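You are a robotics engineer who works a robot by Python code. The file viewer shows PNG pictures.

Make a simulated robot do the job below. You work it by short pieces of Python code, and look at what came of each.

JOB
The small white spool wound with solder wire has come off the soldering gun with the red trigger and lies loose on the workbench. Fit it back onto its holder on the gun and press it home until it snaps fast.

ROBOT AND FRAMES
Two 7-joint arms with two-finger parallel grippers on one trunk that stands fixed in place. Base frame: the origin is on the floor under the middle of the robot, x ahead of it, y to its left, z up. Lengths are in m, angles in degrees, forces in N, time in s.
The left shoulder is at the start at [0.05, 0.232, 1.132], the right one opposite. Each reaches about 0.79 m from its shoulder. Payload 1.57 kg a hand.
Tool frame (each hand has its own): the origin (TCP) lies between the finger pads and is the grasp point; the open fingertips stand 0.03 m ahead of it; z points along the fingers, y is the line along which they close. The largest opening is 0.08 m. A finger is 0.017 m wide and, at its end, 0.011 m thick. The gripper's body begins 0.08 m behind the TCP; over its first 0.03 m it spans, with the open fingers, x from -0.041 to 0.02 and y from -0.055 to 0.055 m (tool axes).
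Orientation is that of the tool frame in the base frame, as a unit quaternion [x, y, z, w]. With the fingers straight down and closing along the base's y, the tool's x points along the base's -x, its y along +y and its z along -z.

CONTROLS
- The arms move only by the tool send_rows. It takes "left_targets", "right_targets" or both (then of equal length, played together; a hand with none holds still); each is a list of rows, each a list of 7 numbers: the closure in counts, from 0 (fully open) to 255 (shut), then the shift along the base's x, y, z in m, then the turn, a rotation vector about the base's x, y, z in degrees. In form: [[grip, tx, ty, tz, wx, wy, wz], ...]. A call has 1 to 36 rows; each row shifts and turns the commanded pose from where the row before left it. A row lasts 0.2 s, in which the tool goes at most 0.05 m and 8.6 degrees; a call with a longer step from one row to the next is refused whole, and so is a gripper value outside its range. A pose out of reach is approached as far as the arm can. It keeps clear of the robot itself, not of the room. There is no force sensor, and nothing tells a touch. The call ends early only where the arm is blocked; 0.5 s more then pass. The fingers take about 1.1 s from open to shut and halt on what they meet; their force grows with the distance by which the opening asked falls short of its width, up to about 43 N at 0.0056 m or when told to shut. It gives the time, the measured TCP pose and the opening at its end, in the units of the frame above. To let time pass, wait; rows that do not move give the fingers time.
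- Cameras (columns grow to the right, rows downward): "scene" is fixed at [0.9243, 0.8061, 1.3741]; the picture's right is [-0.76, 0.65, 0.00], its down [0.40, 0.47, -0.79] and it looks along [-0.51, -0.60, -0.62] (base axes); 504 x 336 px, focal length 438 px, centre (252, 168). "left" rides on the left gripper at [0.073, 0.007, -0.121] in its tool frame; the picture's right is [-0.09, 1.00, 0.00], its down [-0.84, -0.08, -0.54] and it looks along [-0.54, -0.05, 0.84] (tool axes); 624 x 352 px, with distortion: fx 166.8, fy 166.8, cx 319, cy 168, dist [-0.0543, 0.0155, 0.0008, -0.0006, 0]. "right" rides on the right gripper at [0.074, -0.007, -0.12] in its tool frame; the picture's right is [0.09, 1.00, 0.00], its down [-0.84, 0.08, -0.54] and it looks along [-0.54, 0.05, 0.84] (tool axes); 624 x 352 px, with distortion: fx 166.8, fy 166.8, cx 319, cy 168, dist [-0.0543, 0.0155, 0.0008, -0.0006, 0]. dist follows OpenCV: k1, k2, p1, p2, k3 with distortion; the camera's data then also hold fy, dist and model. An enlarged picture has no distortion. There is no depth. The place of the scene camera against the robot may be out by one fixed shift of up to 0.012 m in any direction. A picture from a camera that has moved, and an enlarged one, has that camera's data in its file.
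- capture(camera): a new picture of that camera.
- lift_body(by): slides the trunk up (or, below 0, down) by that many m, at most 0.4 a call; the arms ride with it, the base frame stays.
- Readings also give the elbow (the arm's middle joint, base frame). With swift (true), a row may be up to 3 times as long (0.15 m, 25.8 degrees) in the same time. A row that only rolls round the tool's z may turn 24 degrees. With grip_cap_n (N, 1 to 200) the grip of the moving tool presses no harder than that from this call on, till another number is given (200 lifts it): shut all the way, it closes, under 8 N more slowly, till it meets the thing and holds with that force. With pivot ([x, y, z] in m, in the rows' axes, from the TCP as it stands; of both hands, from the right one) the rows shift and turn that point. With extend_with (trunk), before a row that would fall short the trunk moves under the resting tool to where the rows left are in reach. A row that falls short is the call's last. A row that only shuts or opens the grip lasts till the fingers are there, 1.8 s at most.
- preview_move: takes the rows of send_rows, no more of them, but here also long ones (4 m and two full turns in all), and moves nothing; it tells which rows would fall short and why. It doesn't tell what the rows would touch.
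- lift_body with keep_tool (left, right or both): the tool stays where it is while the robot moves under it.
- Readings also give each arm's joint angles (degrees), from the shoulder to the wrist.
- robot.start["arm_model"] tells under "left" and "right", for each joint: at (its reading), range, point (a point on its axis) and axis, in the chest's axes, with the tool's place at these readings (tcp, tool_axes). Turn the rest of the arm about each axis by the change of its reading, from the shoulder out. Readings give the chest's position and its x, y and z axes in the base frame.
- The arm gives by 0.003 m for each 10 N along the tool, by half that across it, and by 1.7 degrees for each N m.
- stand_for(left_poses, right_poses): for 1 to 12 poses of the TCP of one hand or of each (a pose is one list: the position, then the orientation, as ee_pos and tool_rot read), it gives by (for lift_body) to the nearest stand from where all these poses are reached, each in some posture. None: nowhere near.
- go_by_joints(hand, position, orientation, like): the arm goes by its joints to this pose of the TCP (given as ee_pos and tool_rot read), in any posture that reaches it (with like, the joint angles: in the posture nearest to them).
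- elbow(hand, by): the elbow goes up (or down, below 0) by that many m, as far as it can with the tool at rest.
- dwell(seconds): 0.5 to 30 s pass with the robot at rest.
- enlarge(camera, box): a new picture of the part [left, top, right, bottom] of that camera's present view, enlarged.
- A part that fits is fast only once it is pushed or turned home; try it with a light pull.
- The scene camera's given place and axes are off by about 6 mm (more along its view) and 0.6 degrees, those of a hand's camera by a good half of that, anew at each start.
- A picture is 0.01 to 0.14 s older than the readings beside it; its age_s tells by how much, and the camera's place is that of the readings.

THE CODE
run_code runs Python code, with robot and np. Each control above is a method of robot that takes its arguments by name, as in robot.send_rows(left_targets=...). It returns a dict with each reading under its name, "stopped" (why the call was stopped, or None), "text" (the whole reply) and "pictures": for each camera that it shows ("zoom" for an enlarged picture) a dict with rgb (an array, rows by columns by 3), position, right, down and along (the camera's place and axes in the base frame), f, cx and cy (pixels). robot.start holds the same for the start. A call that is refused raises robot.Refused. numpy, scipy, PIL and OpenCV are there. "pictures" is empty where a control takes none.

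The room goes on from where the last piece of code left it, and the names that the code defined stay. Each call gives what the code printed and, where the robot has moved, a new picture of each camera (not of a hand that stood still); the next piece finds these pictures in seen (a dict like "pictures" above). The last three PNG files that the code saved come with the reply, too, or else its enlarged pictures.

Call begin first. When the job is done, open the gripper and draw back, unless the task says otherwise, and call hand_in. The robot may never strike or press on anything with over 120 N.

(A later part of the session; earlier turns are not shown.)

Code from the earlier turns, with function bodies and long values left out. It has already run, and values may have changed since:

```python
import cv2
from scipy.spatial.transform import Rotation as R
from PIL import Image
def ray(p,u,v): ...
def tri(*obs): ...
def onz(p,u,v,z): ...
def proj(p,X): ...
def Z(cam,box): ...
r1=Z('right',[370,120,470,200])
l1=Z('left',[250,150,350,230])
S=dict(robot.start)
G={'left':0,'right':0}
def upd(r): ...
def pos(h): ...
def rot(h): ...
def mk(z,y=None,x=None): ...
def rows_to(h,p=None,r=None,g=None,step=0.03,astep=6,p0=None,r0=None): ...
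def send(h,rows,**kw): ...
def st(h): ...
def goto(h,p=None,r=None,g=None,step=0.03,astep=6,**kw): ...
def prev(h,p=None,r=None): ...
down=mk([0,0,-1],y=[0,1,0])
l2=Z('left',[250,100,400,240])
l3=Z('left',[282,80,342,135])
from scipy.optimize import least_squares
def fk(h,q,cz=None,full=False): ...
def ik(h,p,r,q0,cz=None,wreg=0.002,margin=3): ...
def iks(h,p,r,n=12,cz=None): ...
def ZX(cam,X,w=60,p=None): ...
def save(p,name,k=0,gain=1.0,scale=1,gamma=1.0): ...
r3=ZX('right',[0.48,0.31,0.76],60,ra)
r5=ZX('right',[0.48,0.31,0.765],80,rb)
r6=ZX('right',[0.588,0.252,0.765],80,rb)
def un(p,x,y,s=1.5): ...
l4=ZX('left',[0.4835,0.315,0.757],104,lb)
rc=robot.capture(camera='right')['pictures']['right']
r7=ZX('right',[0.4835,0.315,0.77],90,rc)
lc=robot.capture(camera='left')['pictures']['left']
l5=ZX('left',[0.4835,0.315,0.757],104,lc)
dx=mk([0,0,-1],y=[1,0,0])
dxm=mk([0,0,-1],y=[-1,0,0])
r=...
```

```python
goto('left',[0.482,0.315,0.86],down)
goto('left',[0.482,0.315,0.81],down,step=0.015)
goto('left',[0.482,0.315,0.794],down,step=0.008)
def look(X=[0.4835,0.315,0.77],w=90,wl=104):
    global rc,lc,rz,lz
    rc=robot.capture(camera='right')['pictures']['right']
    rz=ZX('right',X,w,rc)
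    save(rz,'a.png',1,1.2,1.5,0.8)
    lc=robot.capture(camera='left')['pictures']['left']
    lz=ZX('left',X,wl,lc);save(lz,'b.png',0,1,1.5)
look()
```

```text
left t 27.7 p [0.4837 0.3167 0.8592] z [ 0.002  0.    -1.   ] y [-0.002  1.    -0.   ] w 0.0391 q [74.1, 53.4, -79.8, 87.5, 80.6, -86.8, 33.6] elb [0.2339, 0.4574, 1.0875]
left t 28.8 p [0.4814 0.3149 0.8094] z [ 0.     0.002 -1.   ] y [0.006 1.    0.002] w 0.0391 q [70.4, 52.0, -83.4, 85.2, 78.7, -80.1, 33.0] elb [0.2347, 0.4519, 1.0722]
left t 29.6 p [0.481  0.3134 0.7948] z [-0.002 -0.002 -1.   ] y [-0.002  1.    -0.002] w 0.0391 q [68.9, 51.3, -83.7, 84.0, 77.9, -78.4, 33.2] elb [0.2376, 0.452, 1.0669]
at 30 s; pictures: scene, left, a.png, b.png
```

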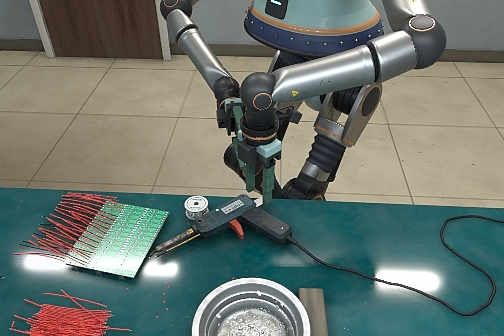

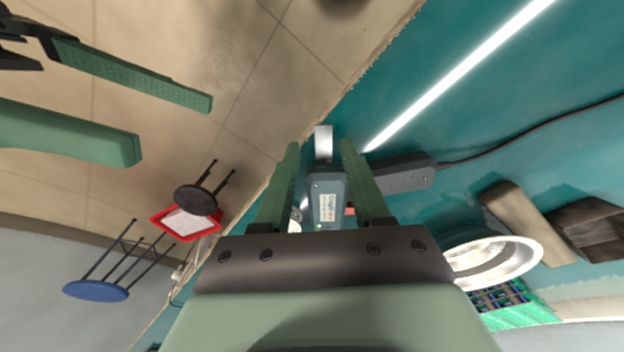

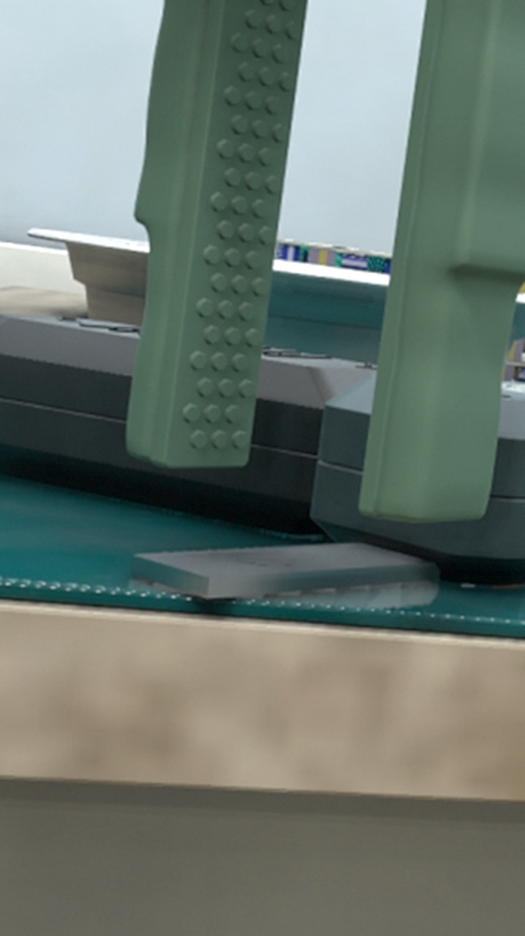

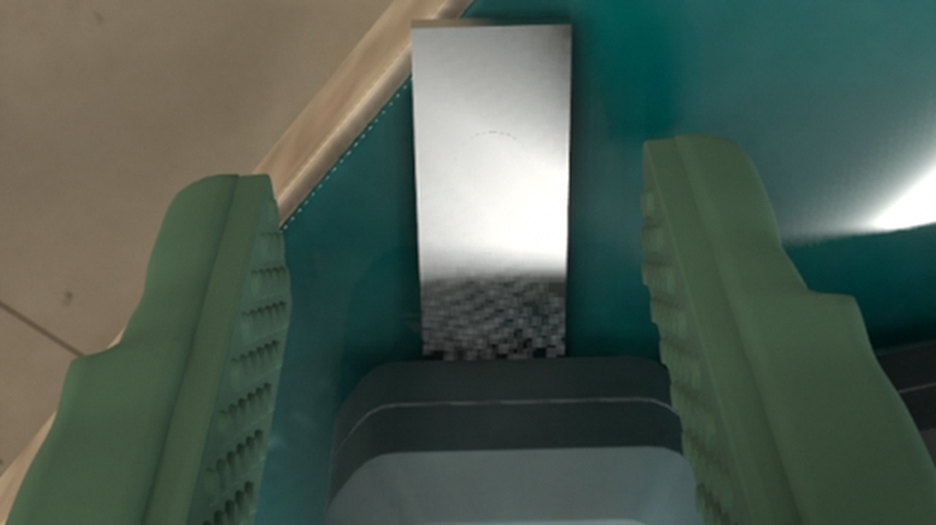

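```python
def rel(h,d,n=1,g=None,w=(0,0,0),**kw):
    g=G[h] if g is None else g
    r=send(h,[[g,*[float(x)/n for x in d],*[float(x)/n for x in w]]]*n,**kw);st(h);return r
rel('left',[0.001,0.002,-0.006],2)
for g in (190,215,235,250):
    rel('left',[0,0,0],2,g=g,grip_cap_n=3)
look()
```

```text
left t 30.5 p [0.4825 0.3167 0.789 ] z [-0.002 -0.002 -1.   ] y [-0.002  1.    -0.002] w 0.0391 q [68.2, 51.0, -83.8, 82.9, 77.6, -77.7, 32.6] elb [0.2373, 0.4463, 1.0628]
left t 32.0 p [0.4823 0.3167 0.7895] z [-0.002 -0.002 -1.   ] y [-0.002  1.    -0.002] w 0.0201 q [68.2, 51.0, -83.7, 83.0, 77.6, -77.8, 32.6] elb [0.2369, 0.451, 1.0636]
left t 32.8 p [0.4819 0.3155 0.7894] z [-0.002 -0.002 -1.   ] y [-0.002  1.    -0.002] w 0.0131 q [68.2, 51.0, -83.7, 83.0, 77.6, -77.8, 32.6] elb [0.2369, 0.451, 1.0636]
left t 33.8 p [0.4819 0.3155 0.7894] z [-0.002 -0.002 -1.   ] y [-0.002  1.    -0.002] w 0.0061 q [68.2, 51.0, -83.7, 83.0, 77.6, -77.8, 32.6] elb [0.2369, 0.451, 1.0636]
left t 34.6 p [0.4819 0.3155 0.7894] z [-0.002 -0.002 -1.   ] y [-0.002  1.    -0.002] w 0.0019 q [68.2, 51.0, -83.7, 83.0, 77.6, -77.8, 32.6] elb [0.2369, 0.451, 1.0636]
at 35 s; pictures: scene, left, a.png, b.png
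```

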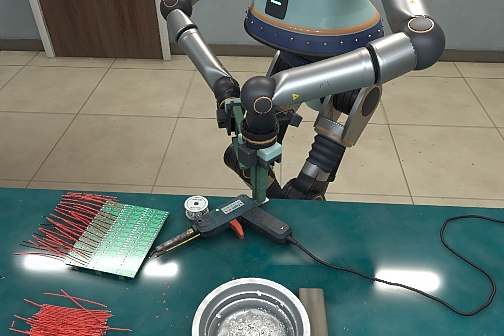

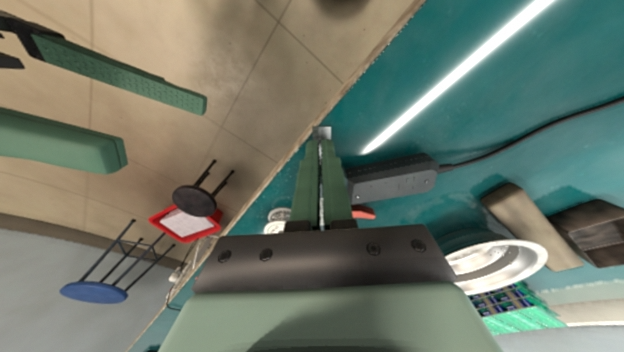

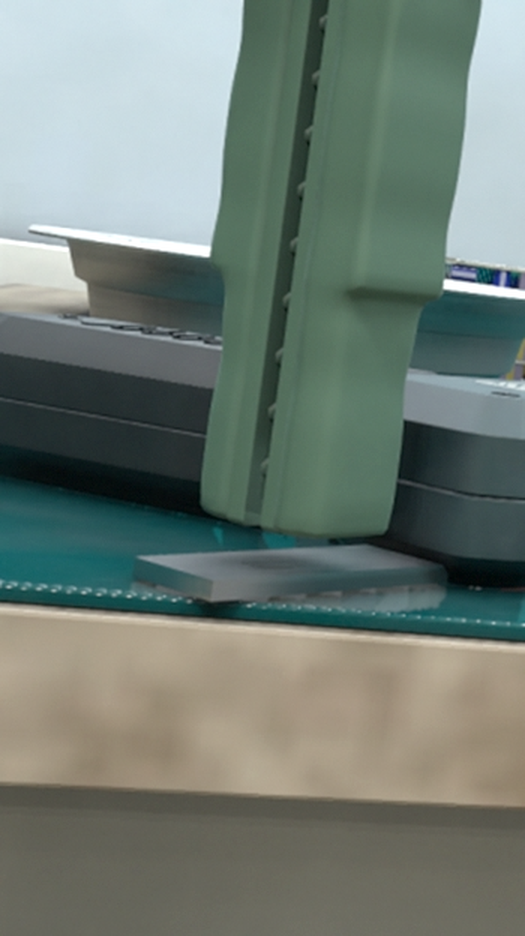

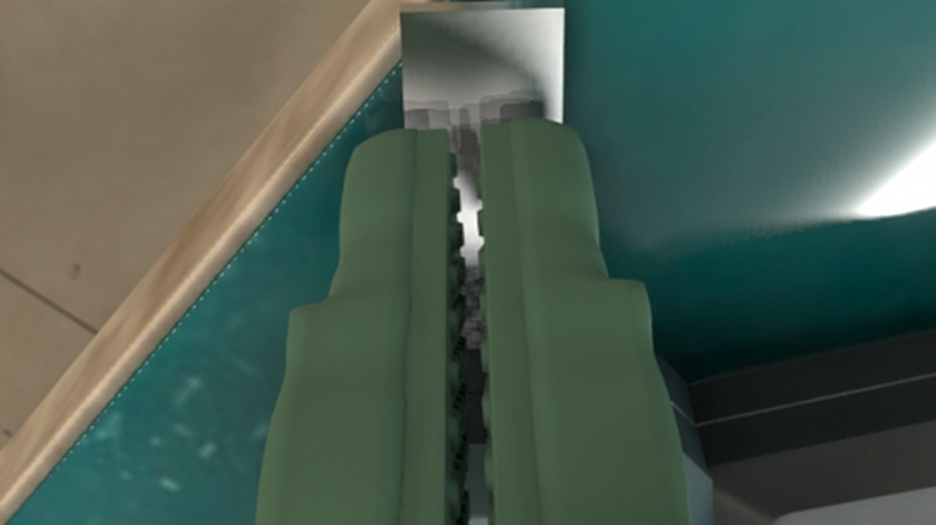

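```python
lz_closed=lz; rz_closed=rz; pose_closed=(pos('left'),rot('left'))
rel('left',[0,0,0.03],3)
rel('left',[0,0,0],1,g=0,grip_cap_n=20)
V={}
def shot(name,cam,X,w,k=0,s=1.5):
    p=ZX(cam,X,w);p=dict(p);p['tp']=pos(cam);p['tr']=rot(cam);p['cam']=cam;V[name]=p
    save(p,name+'.png',k,1,s);return p
shot('A','left',[0.51,0.32,0.77],120)
goto('left',[0.53,0.29,0.84],down)
shot('B','left',[0.535,0.29,0.77],220)
Rp=mk([0,0,-1],y=[1,0,0])
goto('left',[0.55,0.28,0.85],Rp)
shot('C','left',[0.535,0.29,0.77],220)
```

```text
left t 35.6 p [0.4801 0.3149 0.8194] z [-0.002 -0.002 -1.   ] y [-0.     1.    -0.002] w 0.0019 q [70.7, 52.5, -82.2, 85.9, 78.8, -81.6, 33.5] elb [0.234, 0.4541, 1.076]
left t 37.0 p [0.4816 0.3163 0.8198] z [-0.004 -0.006 -1.   ] y [-0.004  1.    -0.006] w 0.0796 q [70.7, 52.4, -82.0, 85.4, 79.3, -81.7, 33.1] elb [0.2368, 0.4528, 1.0781]
left t 37.8 p [0.5301 0.2871 0.8406] z [-0.002  0.002 -1.   ] y [-0.002  1.     0.002] w 0.0796 q [74.4, 41.7, -80.7, 72.3, 79.3, -85.4, 30.2] elb [0.2758, 0.4125, 1.0778]
left t 41.4 p [0.5502 0.2842 0.8494] z [-0.0028 -0.0028 -1.    ] y [ 1.     -0.     -0.0028] w 0.0796 q [78.1, 37.7, -83.9, 65.1, 82.2, -85.0, -62.8] elb [0.2888, 0.3967, 1.0885]
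at 41 s; pictures: scene, left, A.png, B.png, C.png
```

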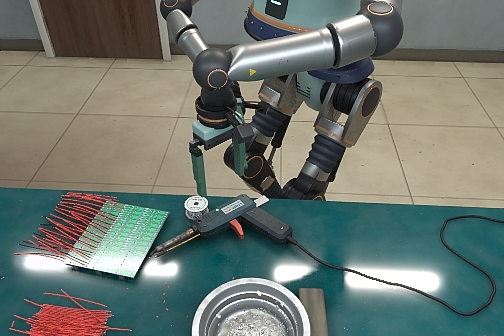

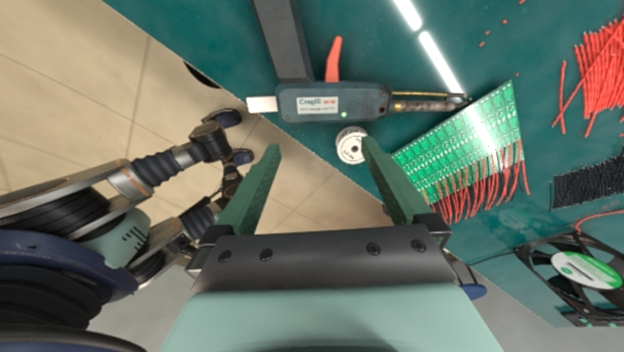

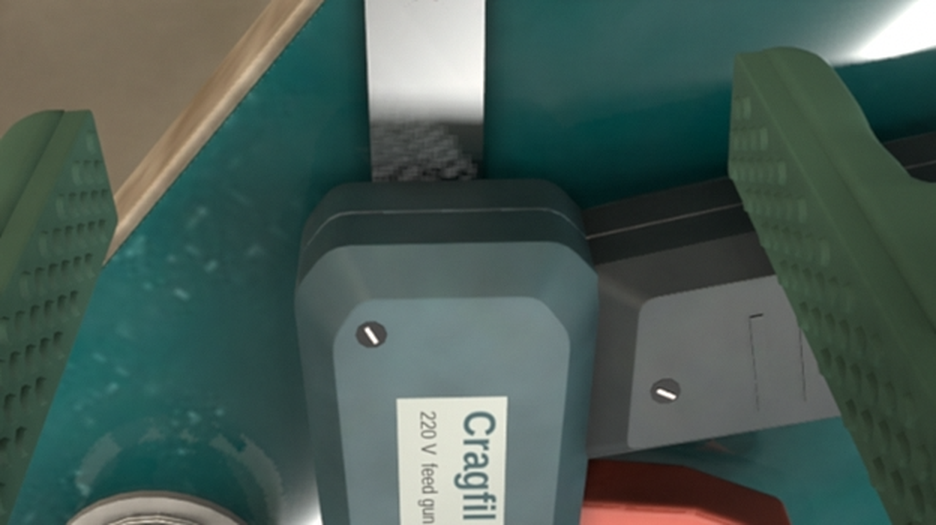

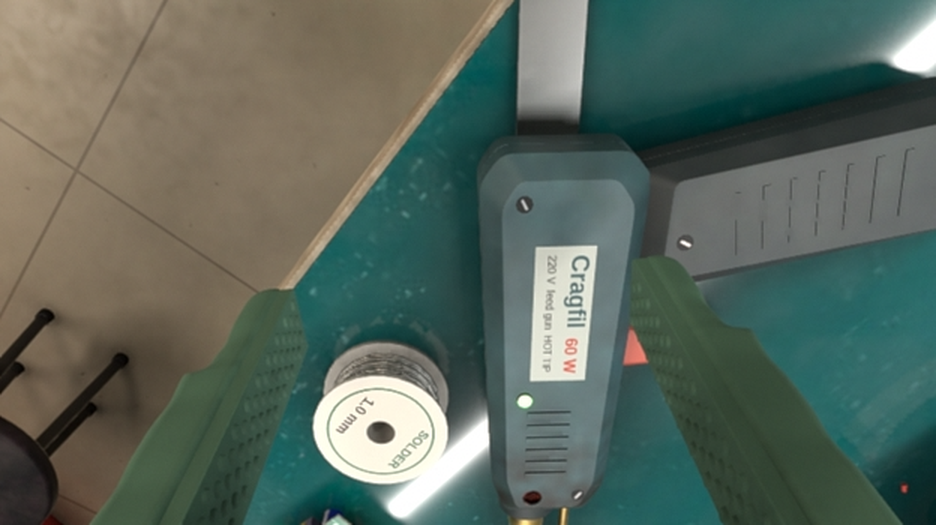

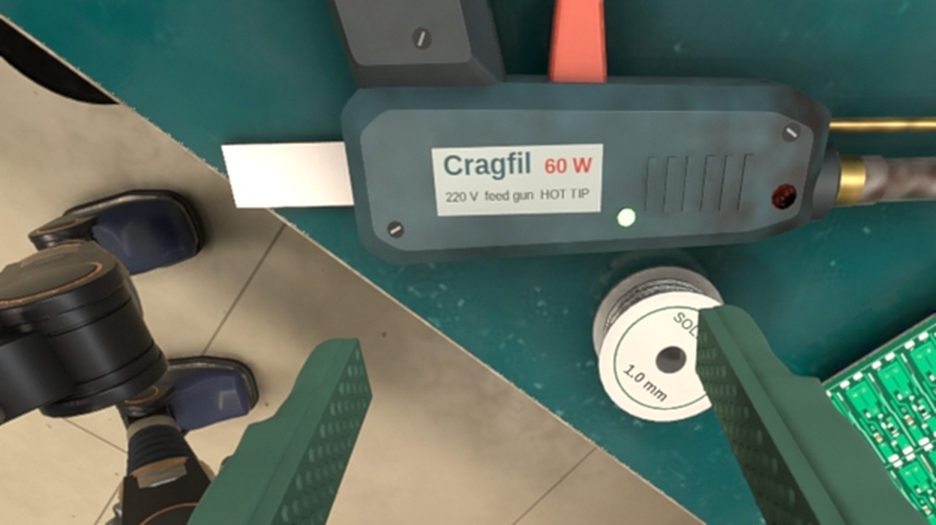

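```python
goto('left',[0.592,0.253,0.84],Rp)
shot('D','left',[0.585,0.27,0.77],150)
def sc15(p,x,y): return (p,(x+.5)/1.5-.5,(y+.5)/1.5-.5)
OB=[]
def add(cam,p,mode,**f):
    for k,(x,y) in f.items():
        o=sc15(p,x,y) if mode=='s' else un(p,x,y) if mode=='r' else (p,x,y)
        OB.append((cam,k,o))
add('left',V['A'],'s',S1=(371,334),S2=(665,391),La=(397,399),Lb=(507,396))
add('left',V['B'],'s',S1=(524,204),S2=(685,242),La=(535,247),Lb=(597,245),Lc=(530,381),Ld=(585,380),LED=(525,401),S3=(577,495),SP=(381,432))
add('left',V['C'],'s',S1=(395,229),S2=(421,38),La=(437,216),Lb=(432,149),Lc=(601,211),Ld=(603,143),LED=(626,217),S3=(791,132),SP=(671,359),P1=(235,208),P2=(221,145))
add('left',l5,'s',P1=(405,82),P2=(554,77))
add('left',l4,'n',P1=(282,67),P2=(370,65))
add('left',l3,'n',P1=(267,73),P2=(343,71),S1=(274,336))
add('left',l2,'n',S1=(264,83),S2=(337,99),LED=(272,171),SP=(208,186),S3=(304,215))
add('left',l1,'n',S1=(218,132),S2=(290,145),LED=(235,205),SP=(175,215))
add('right',r5,'r',P1=(138,589),P2=(55,483),S2=(461,73))
add('right',r3,'r',P1=(182,516),P2=(62,487))
add('right',r6,'r',SP=(308,372))
add('right',r7,'r',P1=(213,584),P2=(136,560))
add('right',r1,'n',S1=(247,176),S2=(306,202),LED=(208,260),P1=(264,76),P2=(293,80))
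CAL={'left':np.zeros(6),'right':np.zeros(6)}
def cor(p,cam,c=None):
    c=CAL[cam] if c is None else c
    M=np.c_[p['right'],p['down'],p['along']];M2=M@R.from_rotvec(c[3:]).as_matrix()
    q=dict(p);q['position']=p['position']+M@c[:3];q['right'],q['down'],q['along']=M2.T;return q
def BA():
    names=sorted({k for _,k,_ in OB})
    X0=np.array([tri(*[o for _,k,o in OB if k==n])[0] for n in names])
    views=[];
    for c,k,o in OB:
        key=tuple(np.round(o[0]['position'],5))
        if key not in views: views.append(key)
    def f(x):
        cs={'left':x[:6],'right':x[6:12]};X=x[12:12+3*len(names)].reshape(-1,3);N=x[12+3*len(names):].reshape(-1,6);res=[]
        for c,k,(p,u,v) in OB:
            j=views.index(tuple(np.round(p['position'],5)))
            q=cor(p,c,cs[c]+N[j]);e=(proj(q,X[names.index(k)])-[u,v]);res+=list(e/1.0)
        pr=np.r_[[.002]*3,[np.radians(.3)]*3];pn=np.r_[[.0006]*3,[np.radians(.15)]*3]
        return np.r_[res,x[:6]/pr,x[6:12]/pr,(N/pn).ravel()]
    s=least_squares(f,np.r_[np.zeros(12),X0.ravel(),np.zeros(6*len(views))],x_scale=1e-3)
    CAL['left']=s.x[:6];CAL['right']=s.x[6:12]
    F=dict(zip(names,s.x[12:12+3*len(names)].reshape(-1,3)))
    print('rms',np.sqrt(np.mean(s.fun[:2*len(OB)]**2)));print({k:(v[:3],np.degrees(v[3:])) for k,v in CAL.items()})
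    for k,v in F.items():print(k,v)
    return F
F=BA()
```

```text
left t 42.4 p [0.5911 0.2516 0.8395] z [ 0.0014  0.0042 -1.    ] y [ 1.     -0.      0.0014] w 0.0796 q [78.4, 24.6, -83.6, 46.4, 81.1, -83.9, -68.4] elb [0.3217, 0.3392, 1.0808]
rms 0.39004728457569193
{'left': (array([-0.0013,  0.0018,  0.0001]), array([-0.246 ,  0.0766, -0.0525])), 'right': (array([ 0.0001, -0.0016, -0.0033]), array([ 0.4568, -0.0404, -0.0244]))}
LED [0.579  0.3029 0.7846]
La [0.5284 0.3078 0.7838]
Lb [0.5297 0.3246 0.7832]
Lc [0.5723 0.3049 0.7833]
Ld [0.5734 0.3219 0.7836]
P1 [0.4626 0.3088 0.7552]
P2 [0.4639 0.3264 0.755 ]
S1 [0.5163 0.3051 0.7834]
S2 [0.5311 0.349  0.7828]
S3 [0.6207 0.3202 0.7836]
SP [0.5938 0.2541 0.7749]
at 42 s; pictures: scene, left, D.png
```

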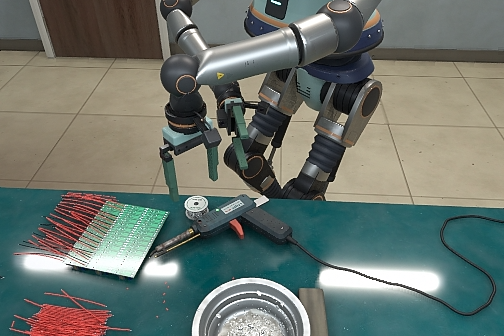

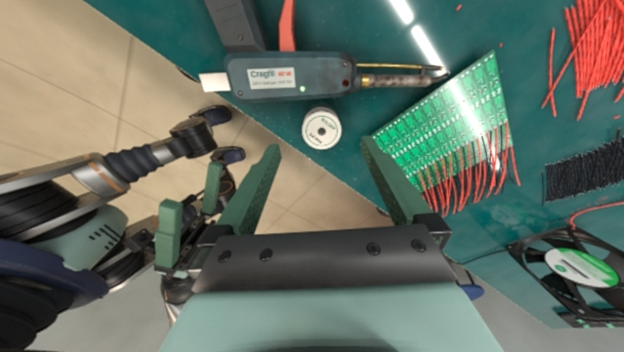

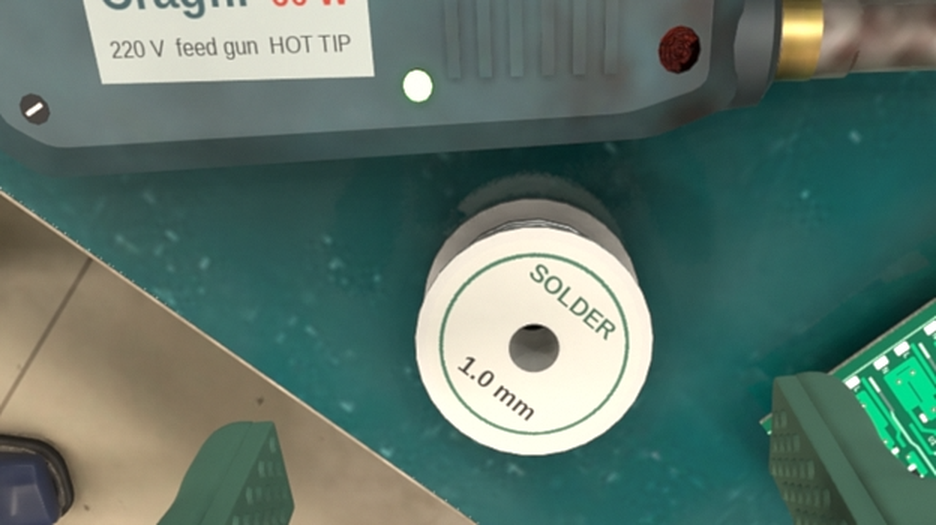

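```python
add('left',V['D'],'s',S1=(34,108),La=(101,84),Lc=(373,75),LED=(417,86),SP=(534,348))
F=BA()
def circ(P):
    P=np.array(P)[:,:2];A=np.c_[2*P,np.ones(len(P))];c=np.linalg.lstsq(A,(P**2).sum(1),rcond=None)[0]
    return c[:2],np.sqrt(c[2]+c[0]**2+c[1]**2)
D=cor(V['D'],'left')
print('flange',circ([onz(*sc15(D,*q),F['SP'][2]) for q in [(416,345),(652,340),(534,455),(534,228),(450,423),(618,421)]]))
print('bore',circ([onz(*sc15(D,*q),F['SP'][2]) for q in [(509,348),(559,348),(534,372),(534,324)]]))
for z in (0.752,0.754,0.756): print('low flange near edge',z,onz(*sc15(D,530,198),z))
zt=(F['P1'][2]+F['P2'][2])/2
r5c=cor(r5,'right')
c,rr=circ([onz(*un(r5c,*q),zt) for q in [(201,490),(204,502),(222,516),(245,521),(265,519),(278,512)]]);print('ring r5',c,rr,onz(*un(r5c,138,589),zt),onz(*un(r5c,55,483),zt))
l5c=cor(l5,'left')
for q in [(405,82),(554,77),(482,179),(448,203),(514,195),(416,320),(552,318)]: print(q,onz(*sc15(l5c,*q),zt))
Ac=cor(V['A'],'left')
print('gun rear seam',onz(*sc15(Ac,440,210),0.768))
a=l5['rgb'].astype(float).mean(2); b=a-cv2.GaussianBlur(a,(0,0),3)
Image.fromarray(np.clip(128+b[40:220,250:400]*14,0,255).astype(np.uint8)).resize((750,900),Image.BICUBIC).save('a.png')
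```

```text
rms 0.3804725021091318
{'left': (array([-0.0016,  0.0016, -0.    ]), array([-0.2285,  0.0587, -0.0606])), 'right': (array([-0.0002, -0.0014, -0.0037]), array([ 0.4708, -0.0797, -0.0503]))}
LED [0.579  0.3025 0.7841]
La [0.5285 0.3074 0.7831]
Lb [0.5296 0.3243 0.7827]
Lc [0.5722 0.3046 0.7832]
Ld [0.5734 0.3216 0.7831]
P1 [0.4625 0.3084 0.7547]
P2 [0.4637 0.3261 0.7544]
S1 [0.5163 0.3048 0.7828]
S2 [0.5311 0.3487 0.7822]
S3 [0.6209 0.3199 0.783 ]
SP [0.5939 0.2536 0.7744]
flange (array([0.5943, 0.2528]), np.float64(0.022832739452796805))
bore (array([0.5943, 0.2529]), np.float64(0.004838417434282472))
low flange near edge 0.752 [0.5958 0.2758 0.752 ]
low flange near edge 0.754 [0.5958 0.2763 0.754 ]
low flange near edge 0.756 [0.5958 0.2767 0.756 ]
ring r5 [0.4796 0.3161] 0.004400695960366103 [0.462  0.3088 0.7546] [0.4632 0.3261 0.7546]
(405, 82) [0.4625 0.3084 0.7546]
(554, 77) [0.4635 0.3261 0.7546]
(482, 179) [0.4754 0.3165 0.7546]
(448, 203) [0.4782 0.312  0.7546]
(514, 195) [0.4779 0.3202 0.7546]
(416, 320) [0.494  0.3062 0.7546]
(552, 318) [0.4954 0.3239 0.7546]
gun rear seam [0.5041 0.3155 0.768 ]
at 42 s; pictures: a.png
```

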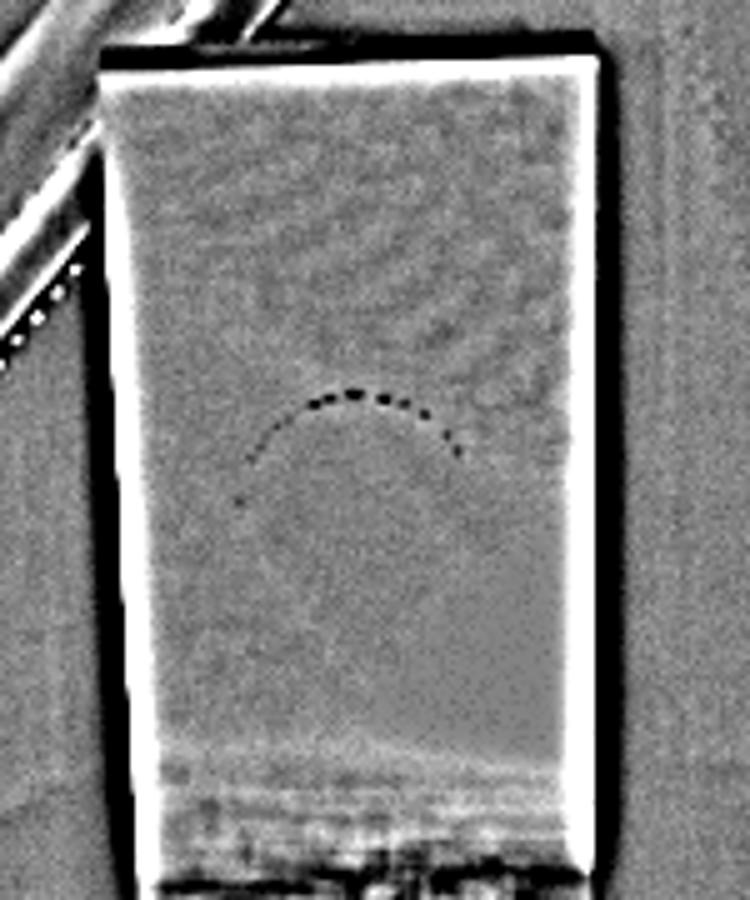

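```python
def z5(x,y): return (l5c,250+(x+.5)/5-.5,40+(y+.5)/5-.5)
RC,rr=circ([onz(*z5(*q),zt) for q in [(238,502),(250,459),(277,427),(314,405),(354,394),(384,398),(426,414),(458,452)]]);print(RC,rr)
print('pcb corner',onz(*sc15(D,762,422),0.765),onz(*sc15(D,935,298),0.765))
goto('left',[0.594,0.2532,0.815],Rp,g=55,step=0.012)
goto('left',[0.594,0.2532,0.797],Rp,step=0.008)
look([0.594,0.253,0.765],110,140)
```

```text
[0.4798 0.316 ] 0.004425386797931052
pcb corner [0.641  0.2287 0.765 ] [0.674  0.2524 0.765 ]
left t 43.3 p [0.5958 0.2537 0.8147] z [ 0.0042 -0.0014 -1.    ] y [1.     0.     0.0042] w 0.0639 q [76.1, 22.5, -83.3, 41.6, 80.5, -81.1, -71.0] elb [0.3225, 0.3261, 1.0689]
left t 44.4 p [0.5921 0.2527 0.7972] z [ 0.0042 -0.0014 -1.    ] y [1.     0.     0.0042] w 0.0626 q [74.3, 22.2, -83.3, 41.0, 79.9, -79.3, -71.1] elb [0.3196, 0.3277, 1.0618]
at 44 s; pictures: scene, left, a.png, b.png
```

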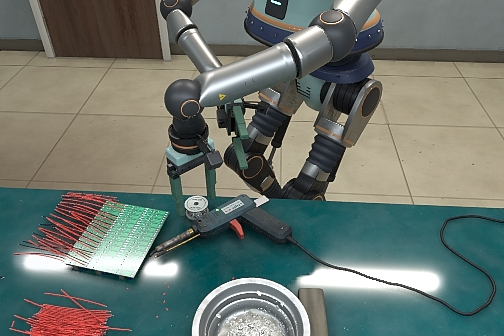

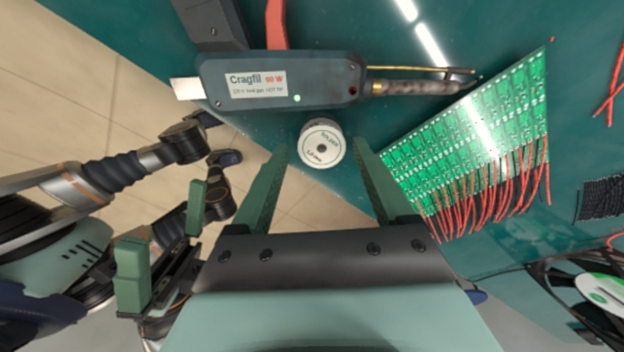

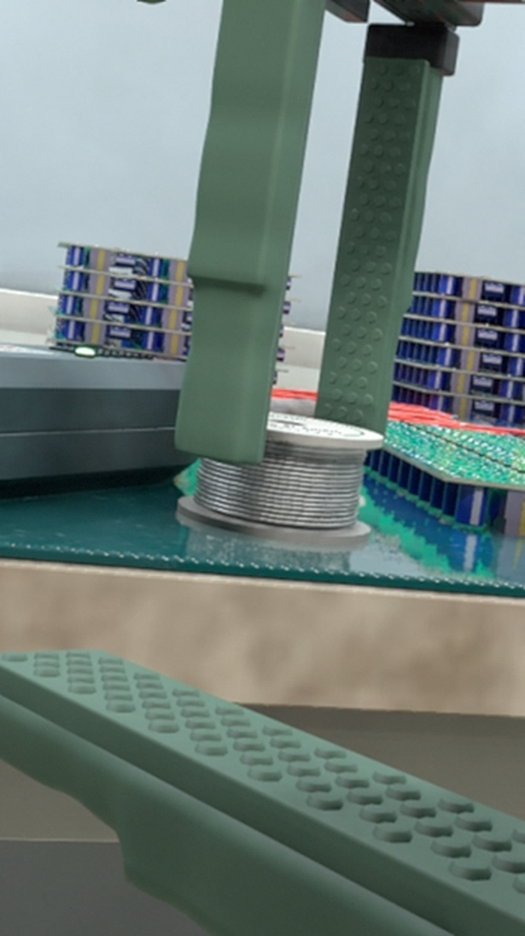

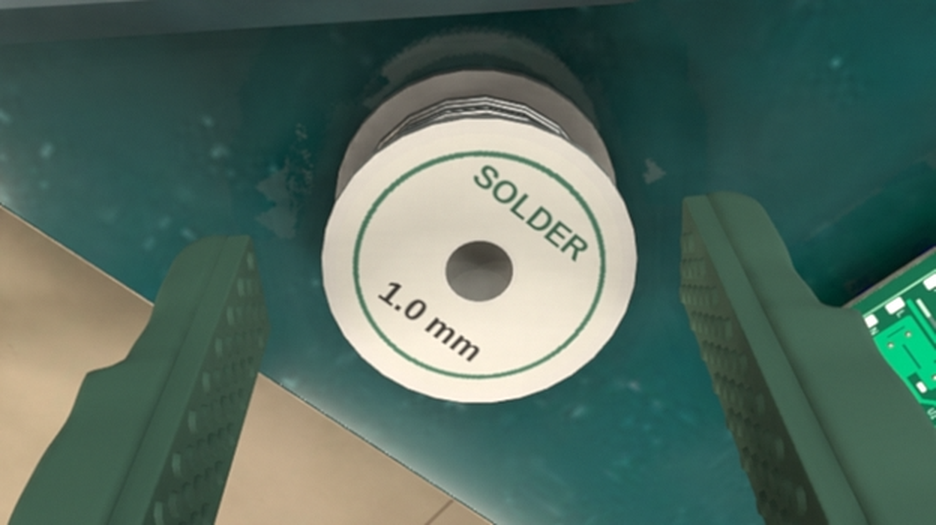

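```python
lzc=cor(lz,'left')
X=onz(*sc15(lzc,479,271),0.7744);print(X,X-pos('left'))
for q in [(251,237),(683,197)]: print('tip',onz(*sc15(lzc,*q),pos('left')[2]-0.03)-pos('left'))
d=X-pos('left')
rel('left',[d[0],d[1],-0.0125],3)
look([0.594,0.253,0.765],110,140)
```

```text
[0.5946 0.2536 0.7744] [ 0.0025  0.0009 -0.0228]
tip [-0.0314  0.0062 -0.03  ]
tip [ 0.0332  0.0066 -0.03  ]
left t 45.5 p [0.5945 0.2538 0.7852] z [ 0.0042 -0.0014 -1.    ] y [1.     0.     0.0042] w 0.0626 q [73.3, 20.4, -83.1, 37.3, 79.7, -77.9, -73.0] elb [0.3224, 0.3176, 1.0565]
at 45 s; pictures: scene, left, a.png, b.png
```

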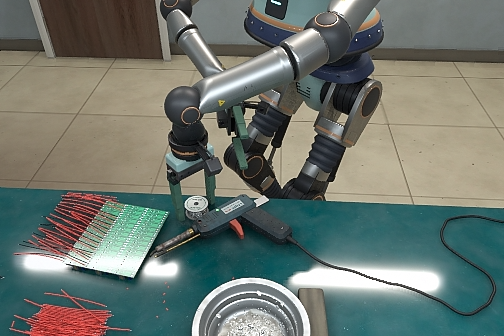

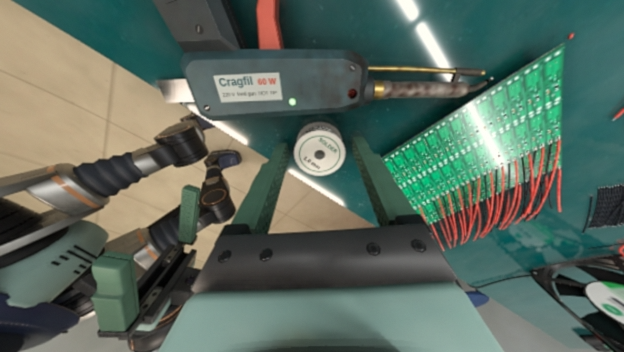

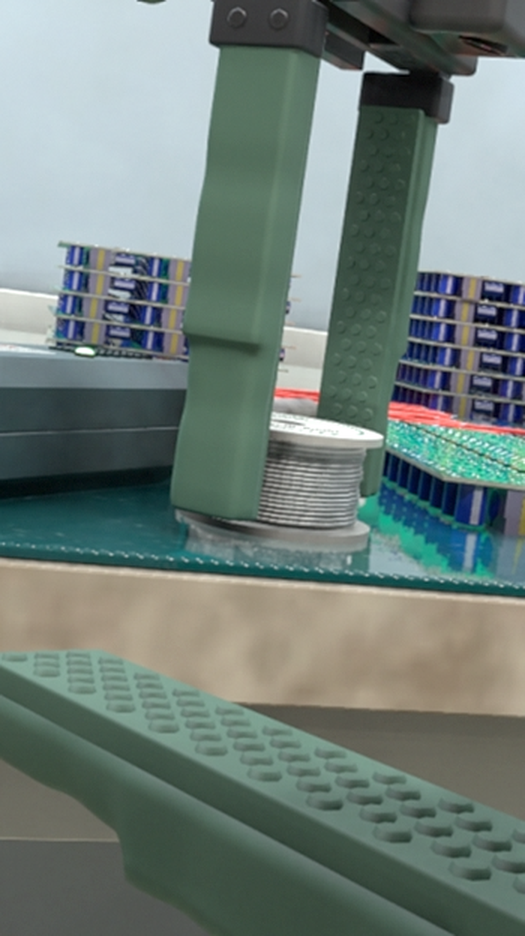

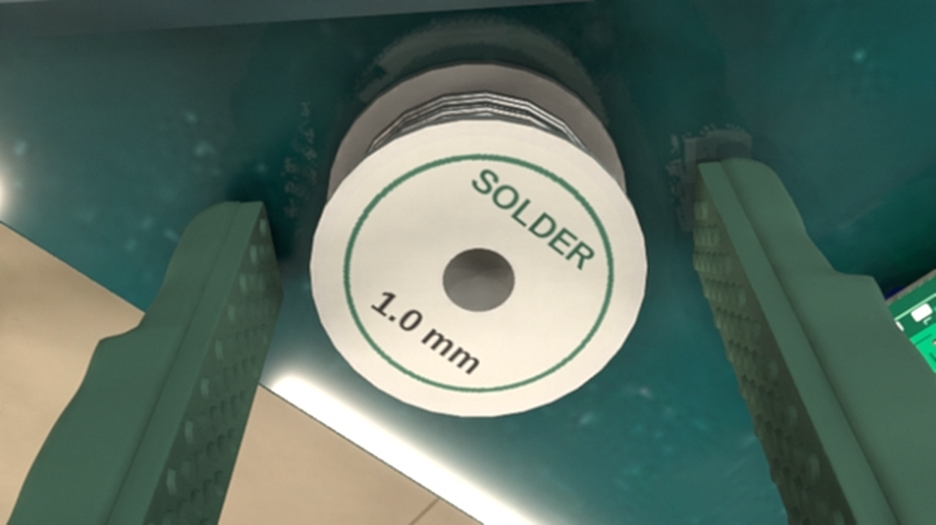

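```python
rel('left',[0,0,-0.0027],1)
rel('left',[0,0,0],1,g=255,grip_cap_n=25)
rel('left',[0,0,0],3)
pick_z=pos('left')[2]
E0=shot('E0','left',[0.594,0.253,0.765],140)
rel('left',[0,0,0.02],4)
rel('left',[0,0,0.05],3)
look(pos('left')+[0,0,-0.02],110,140)
```

```text
left t 45.9 p [0.5957 0.254  0.7826] z [ 0.0042 -0.0014 -1.    ] y [1.     0.     0.0042] w 0.0626 q [73.1, 20.0, -83.0, 36.4, 79.7, -77.7, -73.5] elb [0.3222, 0.3137, 1.0545]
left t 47.2 p [0.5955 0.2538 0.7826] z [ 0.0042 -0.0014 -1.    ] y [1.     0.     0.0042] w 0.0447 q [73.1, 20.0, -83.0, 36.4, 79.6, -77.7, -73.5] elb [0.3222, 0.3137, 1.0545]
left t 47.9 p [0.5955 0.2538 0.7826] z [ 0.0042 -0.0014 -1.    ] y [1.     0.     0.0042] w 0.0447 q [73.1, 20.0, -83.0, 36.4, 79.6, -77.7, -73.5] elb [0.3222, 0.3137, 1.0545]
left t 49.0 p [0.595  0.2525 0.8019] z [ 0.0042 -0.0014 -1.    ] y [1.     0.     0.0042] w 0.0447 q [74.7, 21.2, -84.0, 38.8, 80.7, -79.0, -72.2] elb [0.322, 0.3203, 1.0703]
left t 50.1 p [0.5943 0.254  0.8535] z [ 0.0042 -0.0014 -1.    ] y [1.     0.     0.0042] w 0.0447 q [79.6, 24.9, -82.2, 46.3, 80.8, -85.7, -68.9] elb [0.3221, 0.3361, 1.087]
at 50 s; pictures: scene, left, E0.png, a.png, b.png
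```

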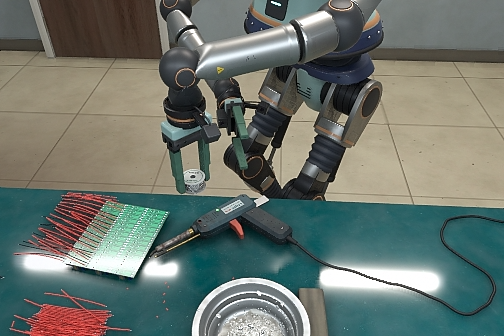

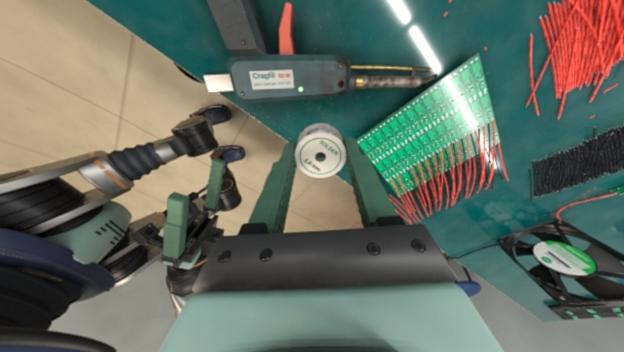

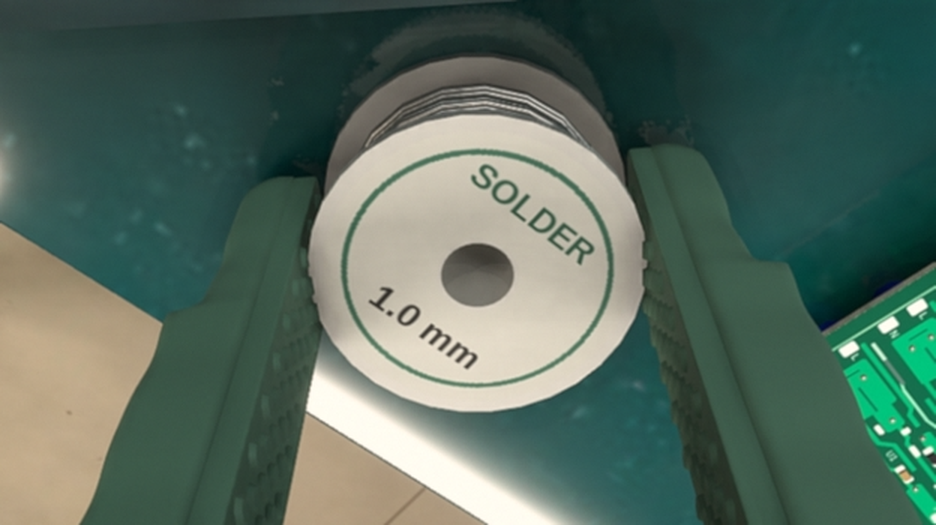

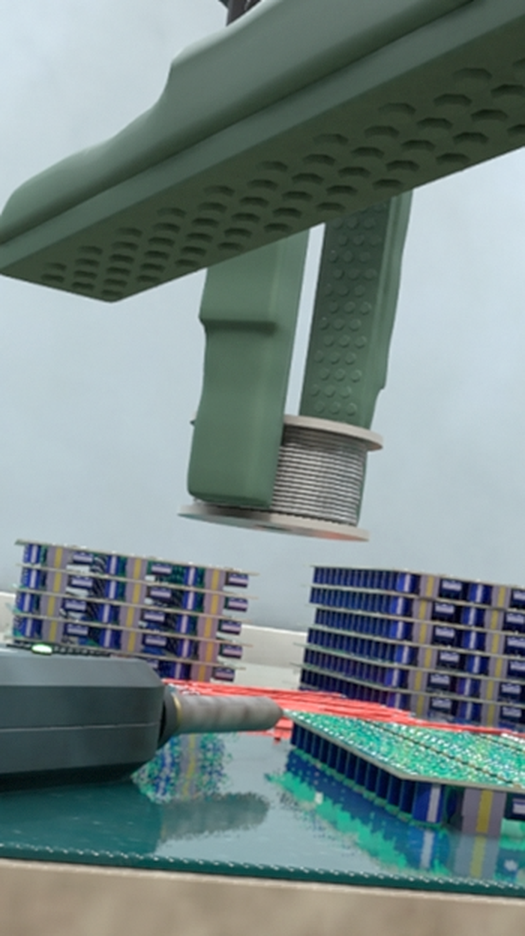

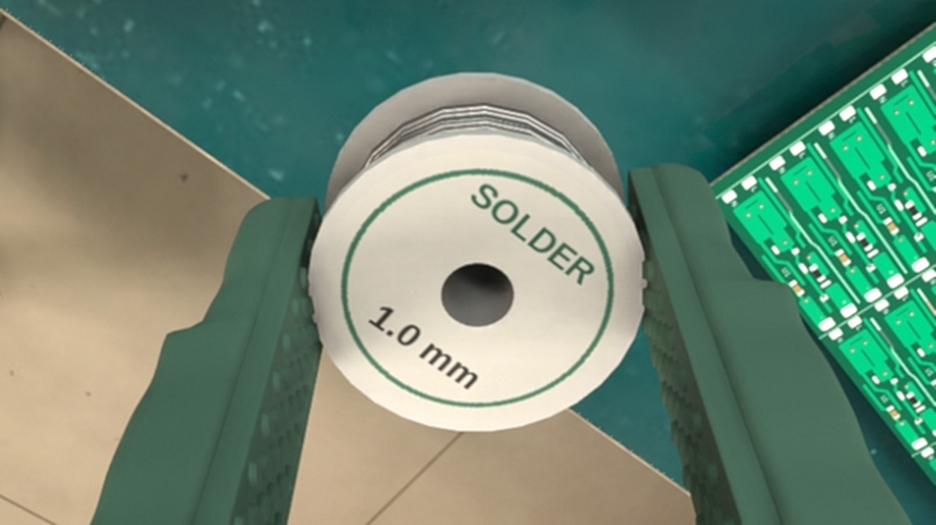

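```python
Hc=cor(lz,'left')
X=onz(*sc15(Hc,477,295),pos('left')[2]-0.0082);off=rot('left').inv().apply(X-pos('left'));print('spool top in tool',off)
print(circ([onz(*sc15(Hc,*q),X[2]) for q in [(309,285),(644,280),(480,431),(480,134)]]),X)
goto('left',[0.478,0.316,0.86],down,step=0.02,astep=7)
goto('left',[0.478,0.316,0.822],down,step=0.012)
look([0.48,0.316,0.775],110,140)
```

```text
spool top in tool [-0.0008 -0.0001  0.0082]
(array([0.5941, 0.2532]), np.float64(0.022732228582811435)) [0.5942 0.2532 0.8453]
left t 53.1 p [0.4784 0.317  0.8591] z [ 0.004 -0.008 -1.   ] y [ 0.     1.    -0.008] w 0.0446 q [73.4, 54.5, -78.4, 89.1, 80.7, -87.5, 33.7] elb [0.2297, 0.4578, 1.0861]
left t 54.2 p [0.4785 0.3156 0.8209] z [-0.006  0.    -1.   ] y [ 0.002  1.    -0.   ] w 0.0446 q [69.6, 52.8, -79.6, 86.4, 78.4, -83.6, 33.1] elb [0.2342, 0.4557, 1.0701]
at 54 s; pictures: scene, left, a.png, b.png
```

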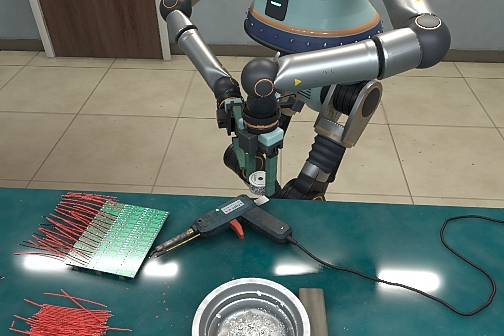

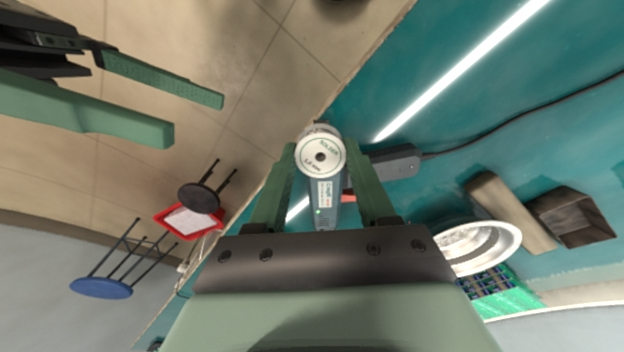

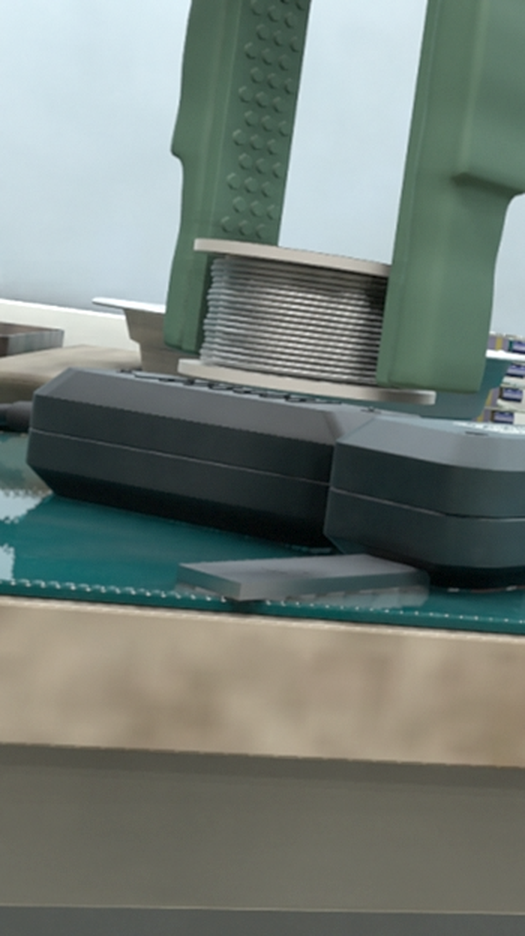

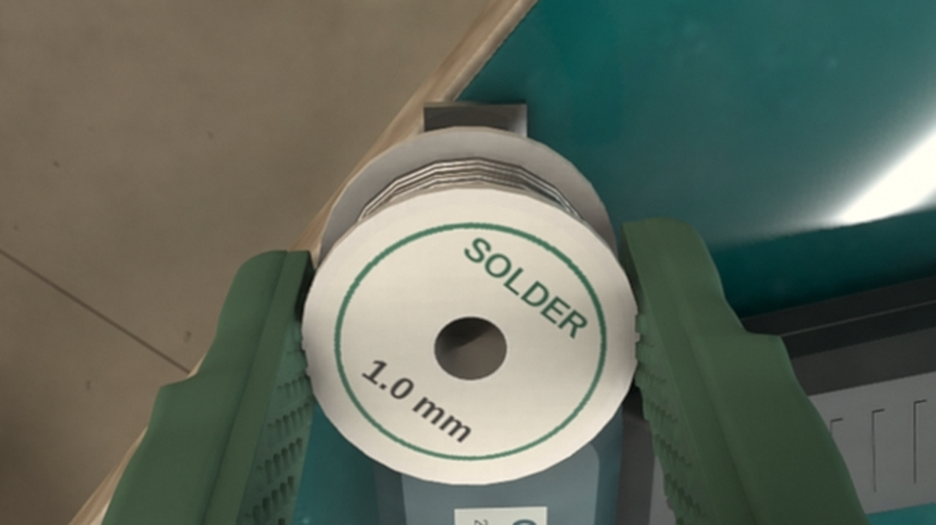

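```python
Hc=cor(lz,'left');Rc=cor(rz,'right')
p1=onz(*sc15(Hc,424,107),zt);p2=onz(*sc15(Hc,527,105),zt)
print('plate L',p1,p2,'ref',F['P1'],F['P2'])
X=onz(*sc15(Hc,471,348),pos('left')[2]-0.0082);print('spool L',X)
sh=((p1+p2)-(F['P1']+F['P2']))/2
print('spool-ring (left cam)',X[:2]-(RC+sh[:2]))
def toR(p,X):
    u,v=proj(p,X);W=p['rgb'].shape[1];return np.array([(v+.5)*1.5-.5,(W-u-.5)*1.5-.5])
print('P1,P2 in right',toR(Rc,F['P1']),toR(Rc,F['P2']))
def overlay(p,name,circles,pts=(),k=0,s=2,gam=0.8):
    a=((p['rgb']/255.)**gam*255).astype(np.uint8);a=cv2.resize(a,None,fx=s,fy=s,interpolation=cv2.INTER_CUBIC)
    for c,r in circles:
        for t in np.linspace(0,2*np.pi,48,endpoint=False):
            u,v=proj(p,np.array(c)+[r*np.cos(t),r*np.sin(t),0]);cv2.circle(a,(int(round((u+.5)*s-.5)),int(round((v+.5)*s-.5))),1,(255,0,0),-1)
    for c in pts:
        u,v=proj(p,c);cv2.circle(a,(int(round((u+.5)*s-.5)),int(round((v+.5)*s-.5))),2,(255,255,0),-1)
    Image.fromarray(np.rot90(a,k)).save(name)
overlay(Rc,'a.png',[(X,0.0228),(X-[0,0,0.0233],0.0228)],[F['P1'],F['P2']],1)
```

```text
plate L [0.4616 0.309  0.7546] [0.4629 0.3267 0.7546] ref [0.4625 0.3084 0.7547] [0.4637 0.3261 0.7544]
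spool L [0.4776 0.3153 0.8127]
spool-ring (left cam) [-0.0013 -0.0013]
P1,P2 in right [237.0068 580.0184] [175.1457 561.6848]
at 54 s; pictures: a.png
```

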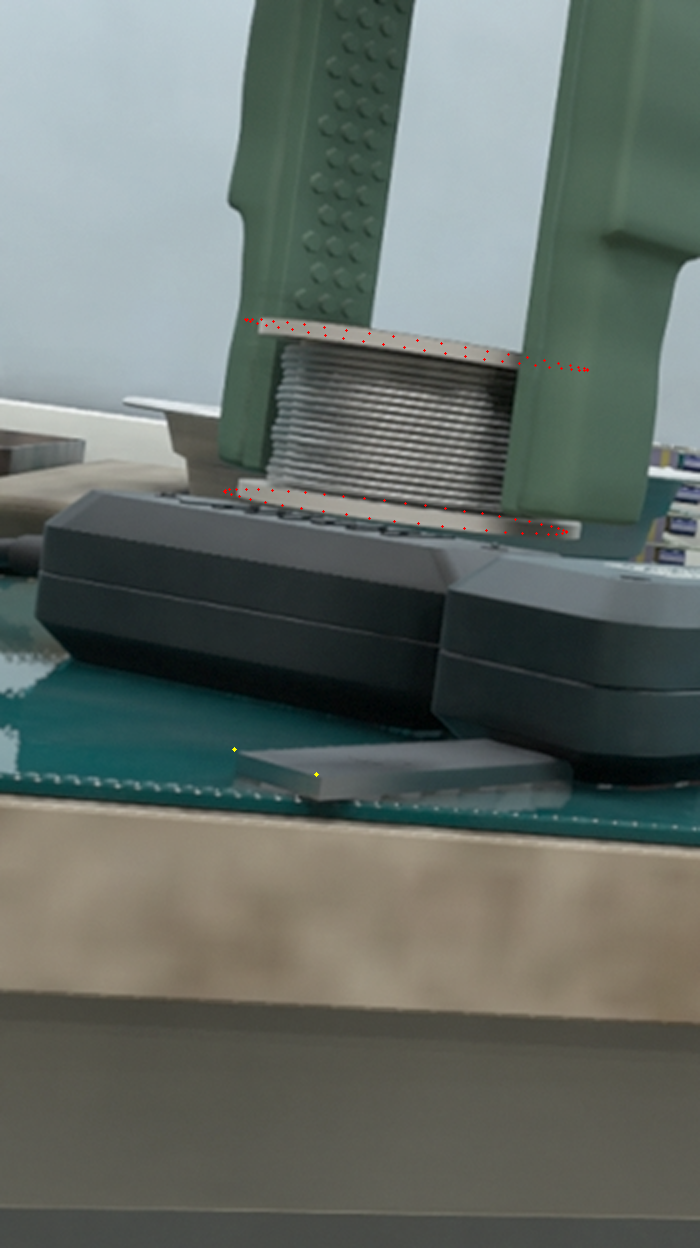

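```python
rel('left',[0,0.0012,-0.029],6)
look([0.48,0.316,0.765],80,140)
```

```text
left t 55.7 p [0.4784 0.3164 0.7924] z [-0.006 -0.002 -1.   ] y [ 0.004  1.    -0.002] w 0.0446 q [66.7, 51.4, -80.2, 83.9, 76.8, -80.2, 32.2] elb [0.2349, 0.4542, 1.0576]
at 56 s; pictures: scene, left, a.png, b.png
```

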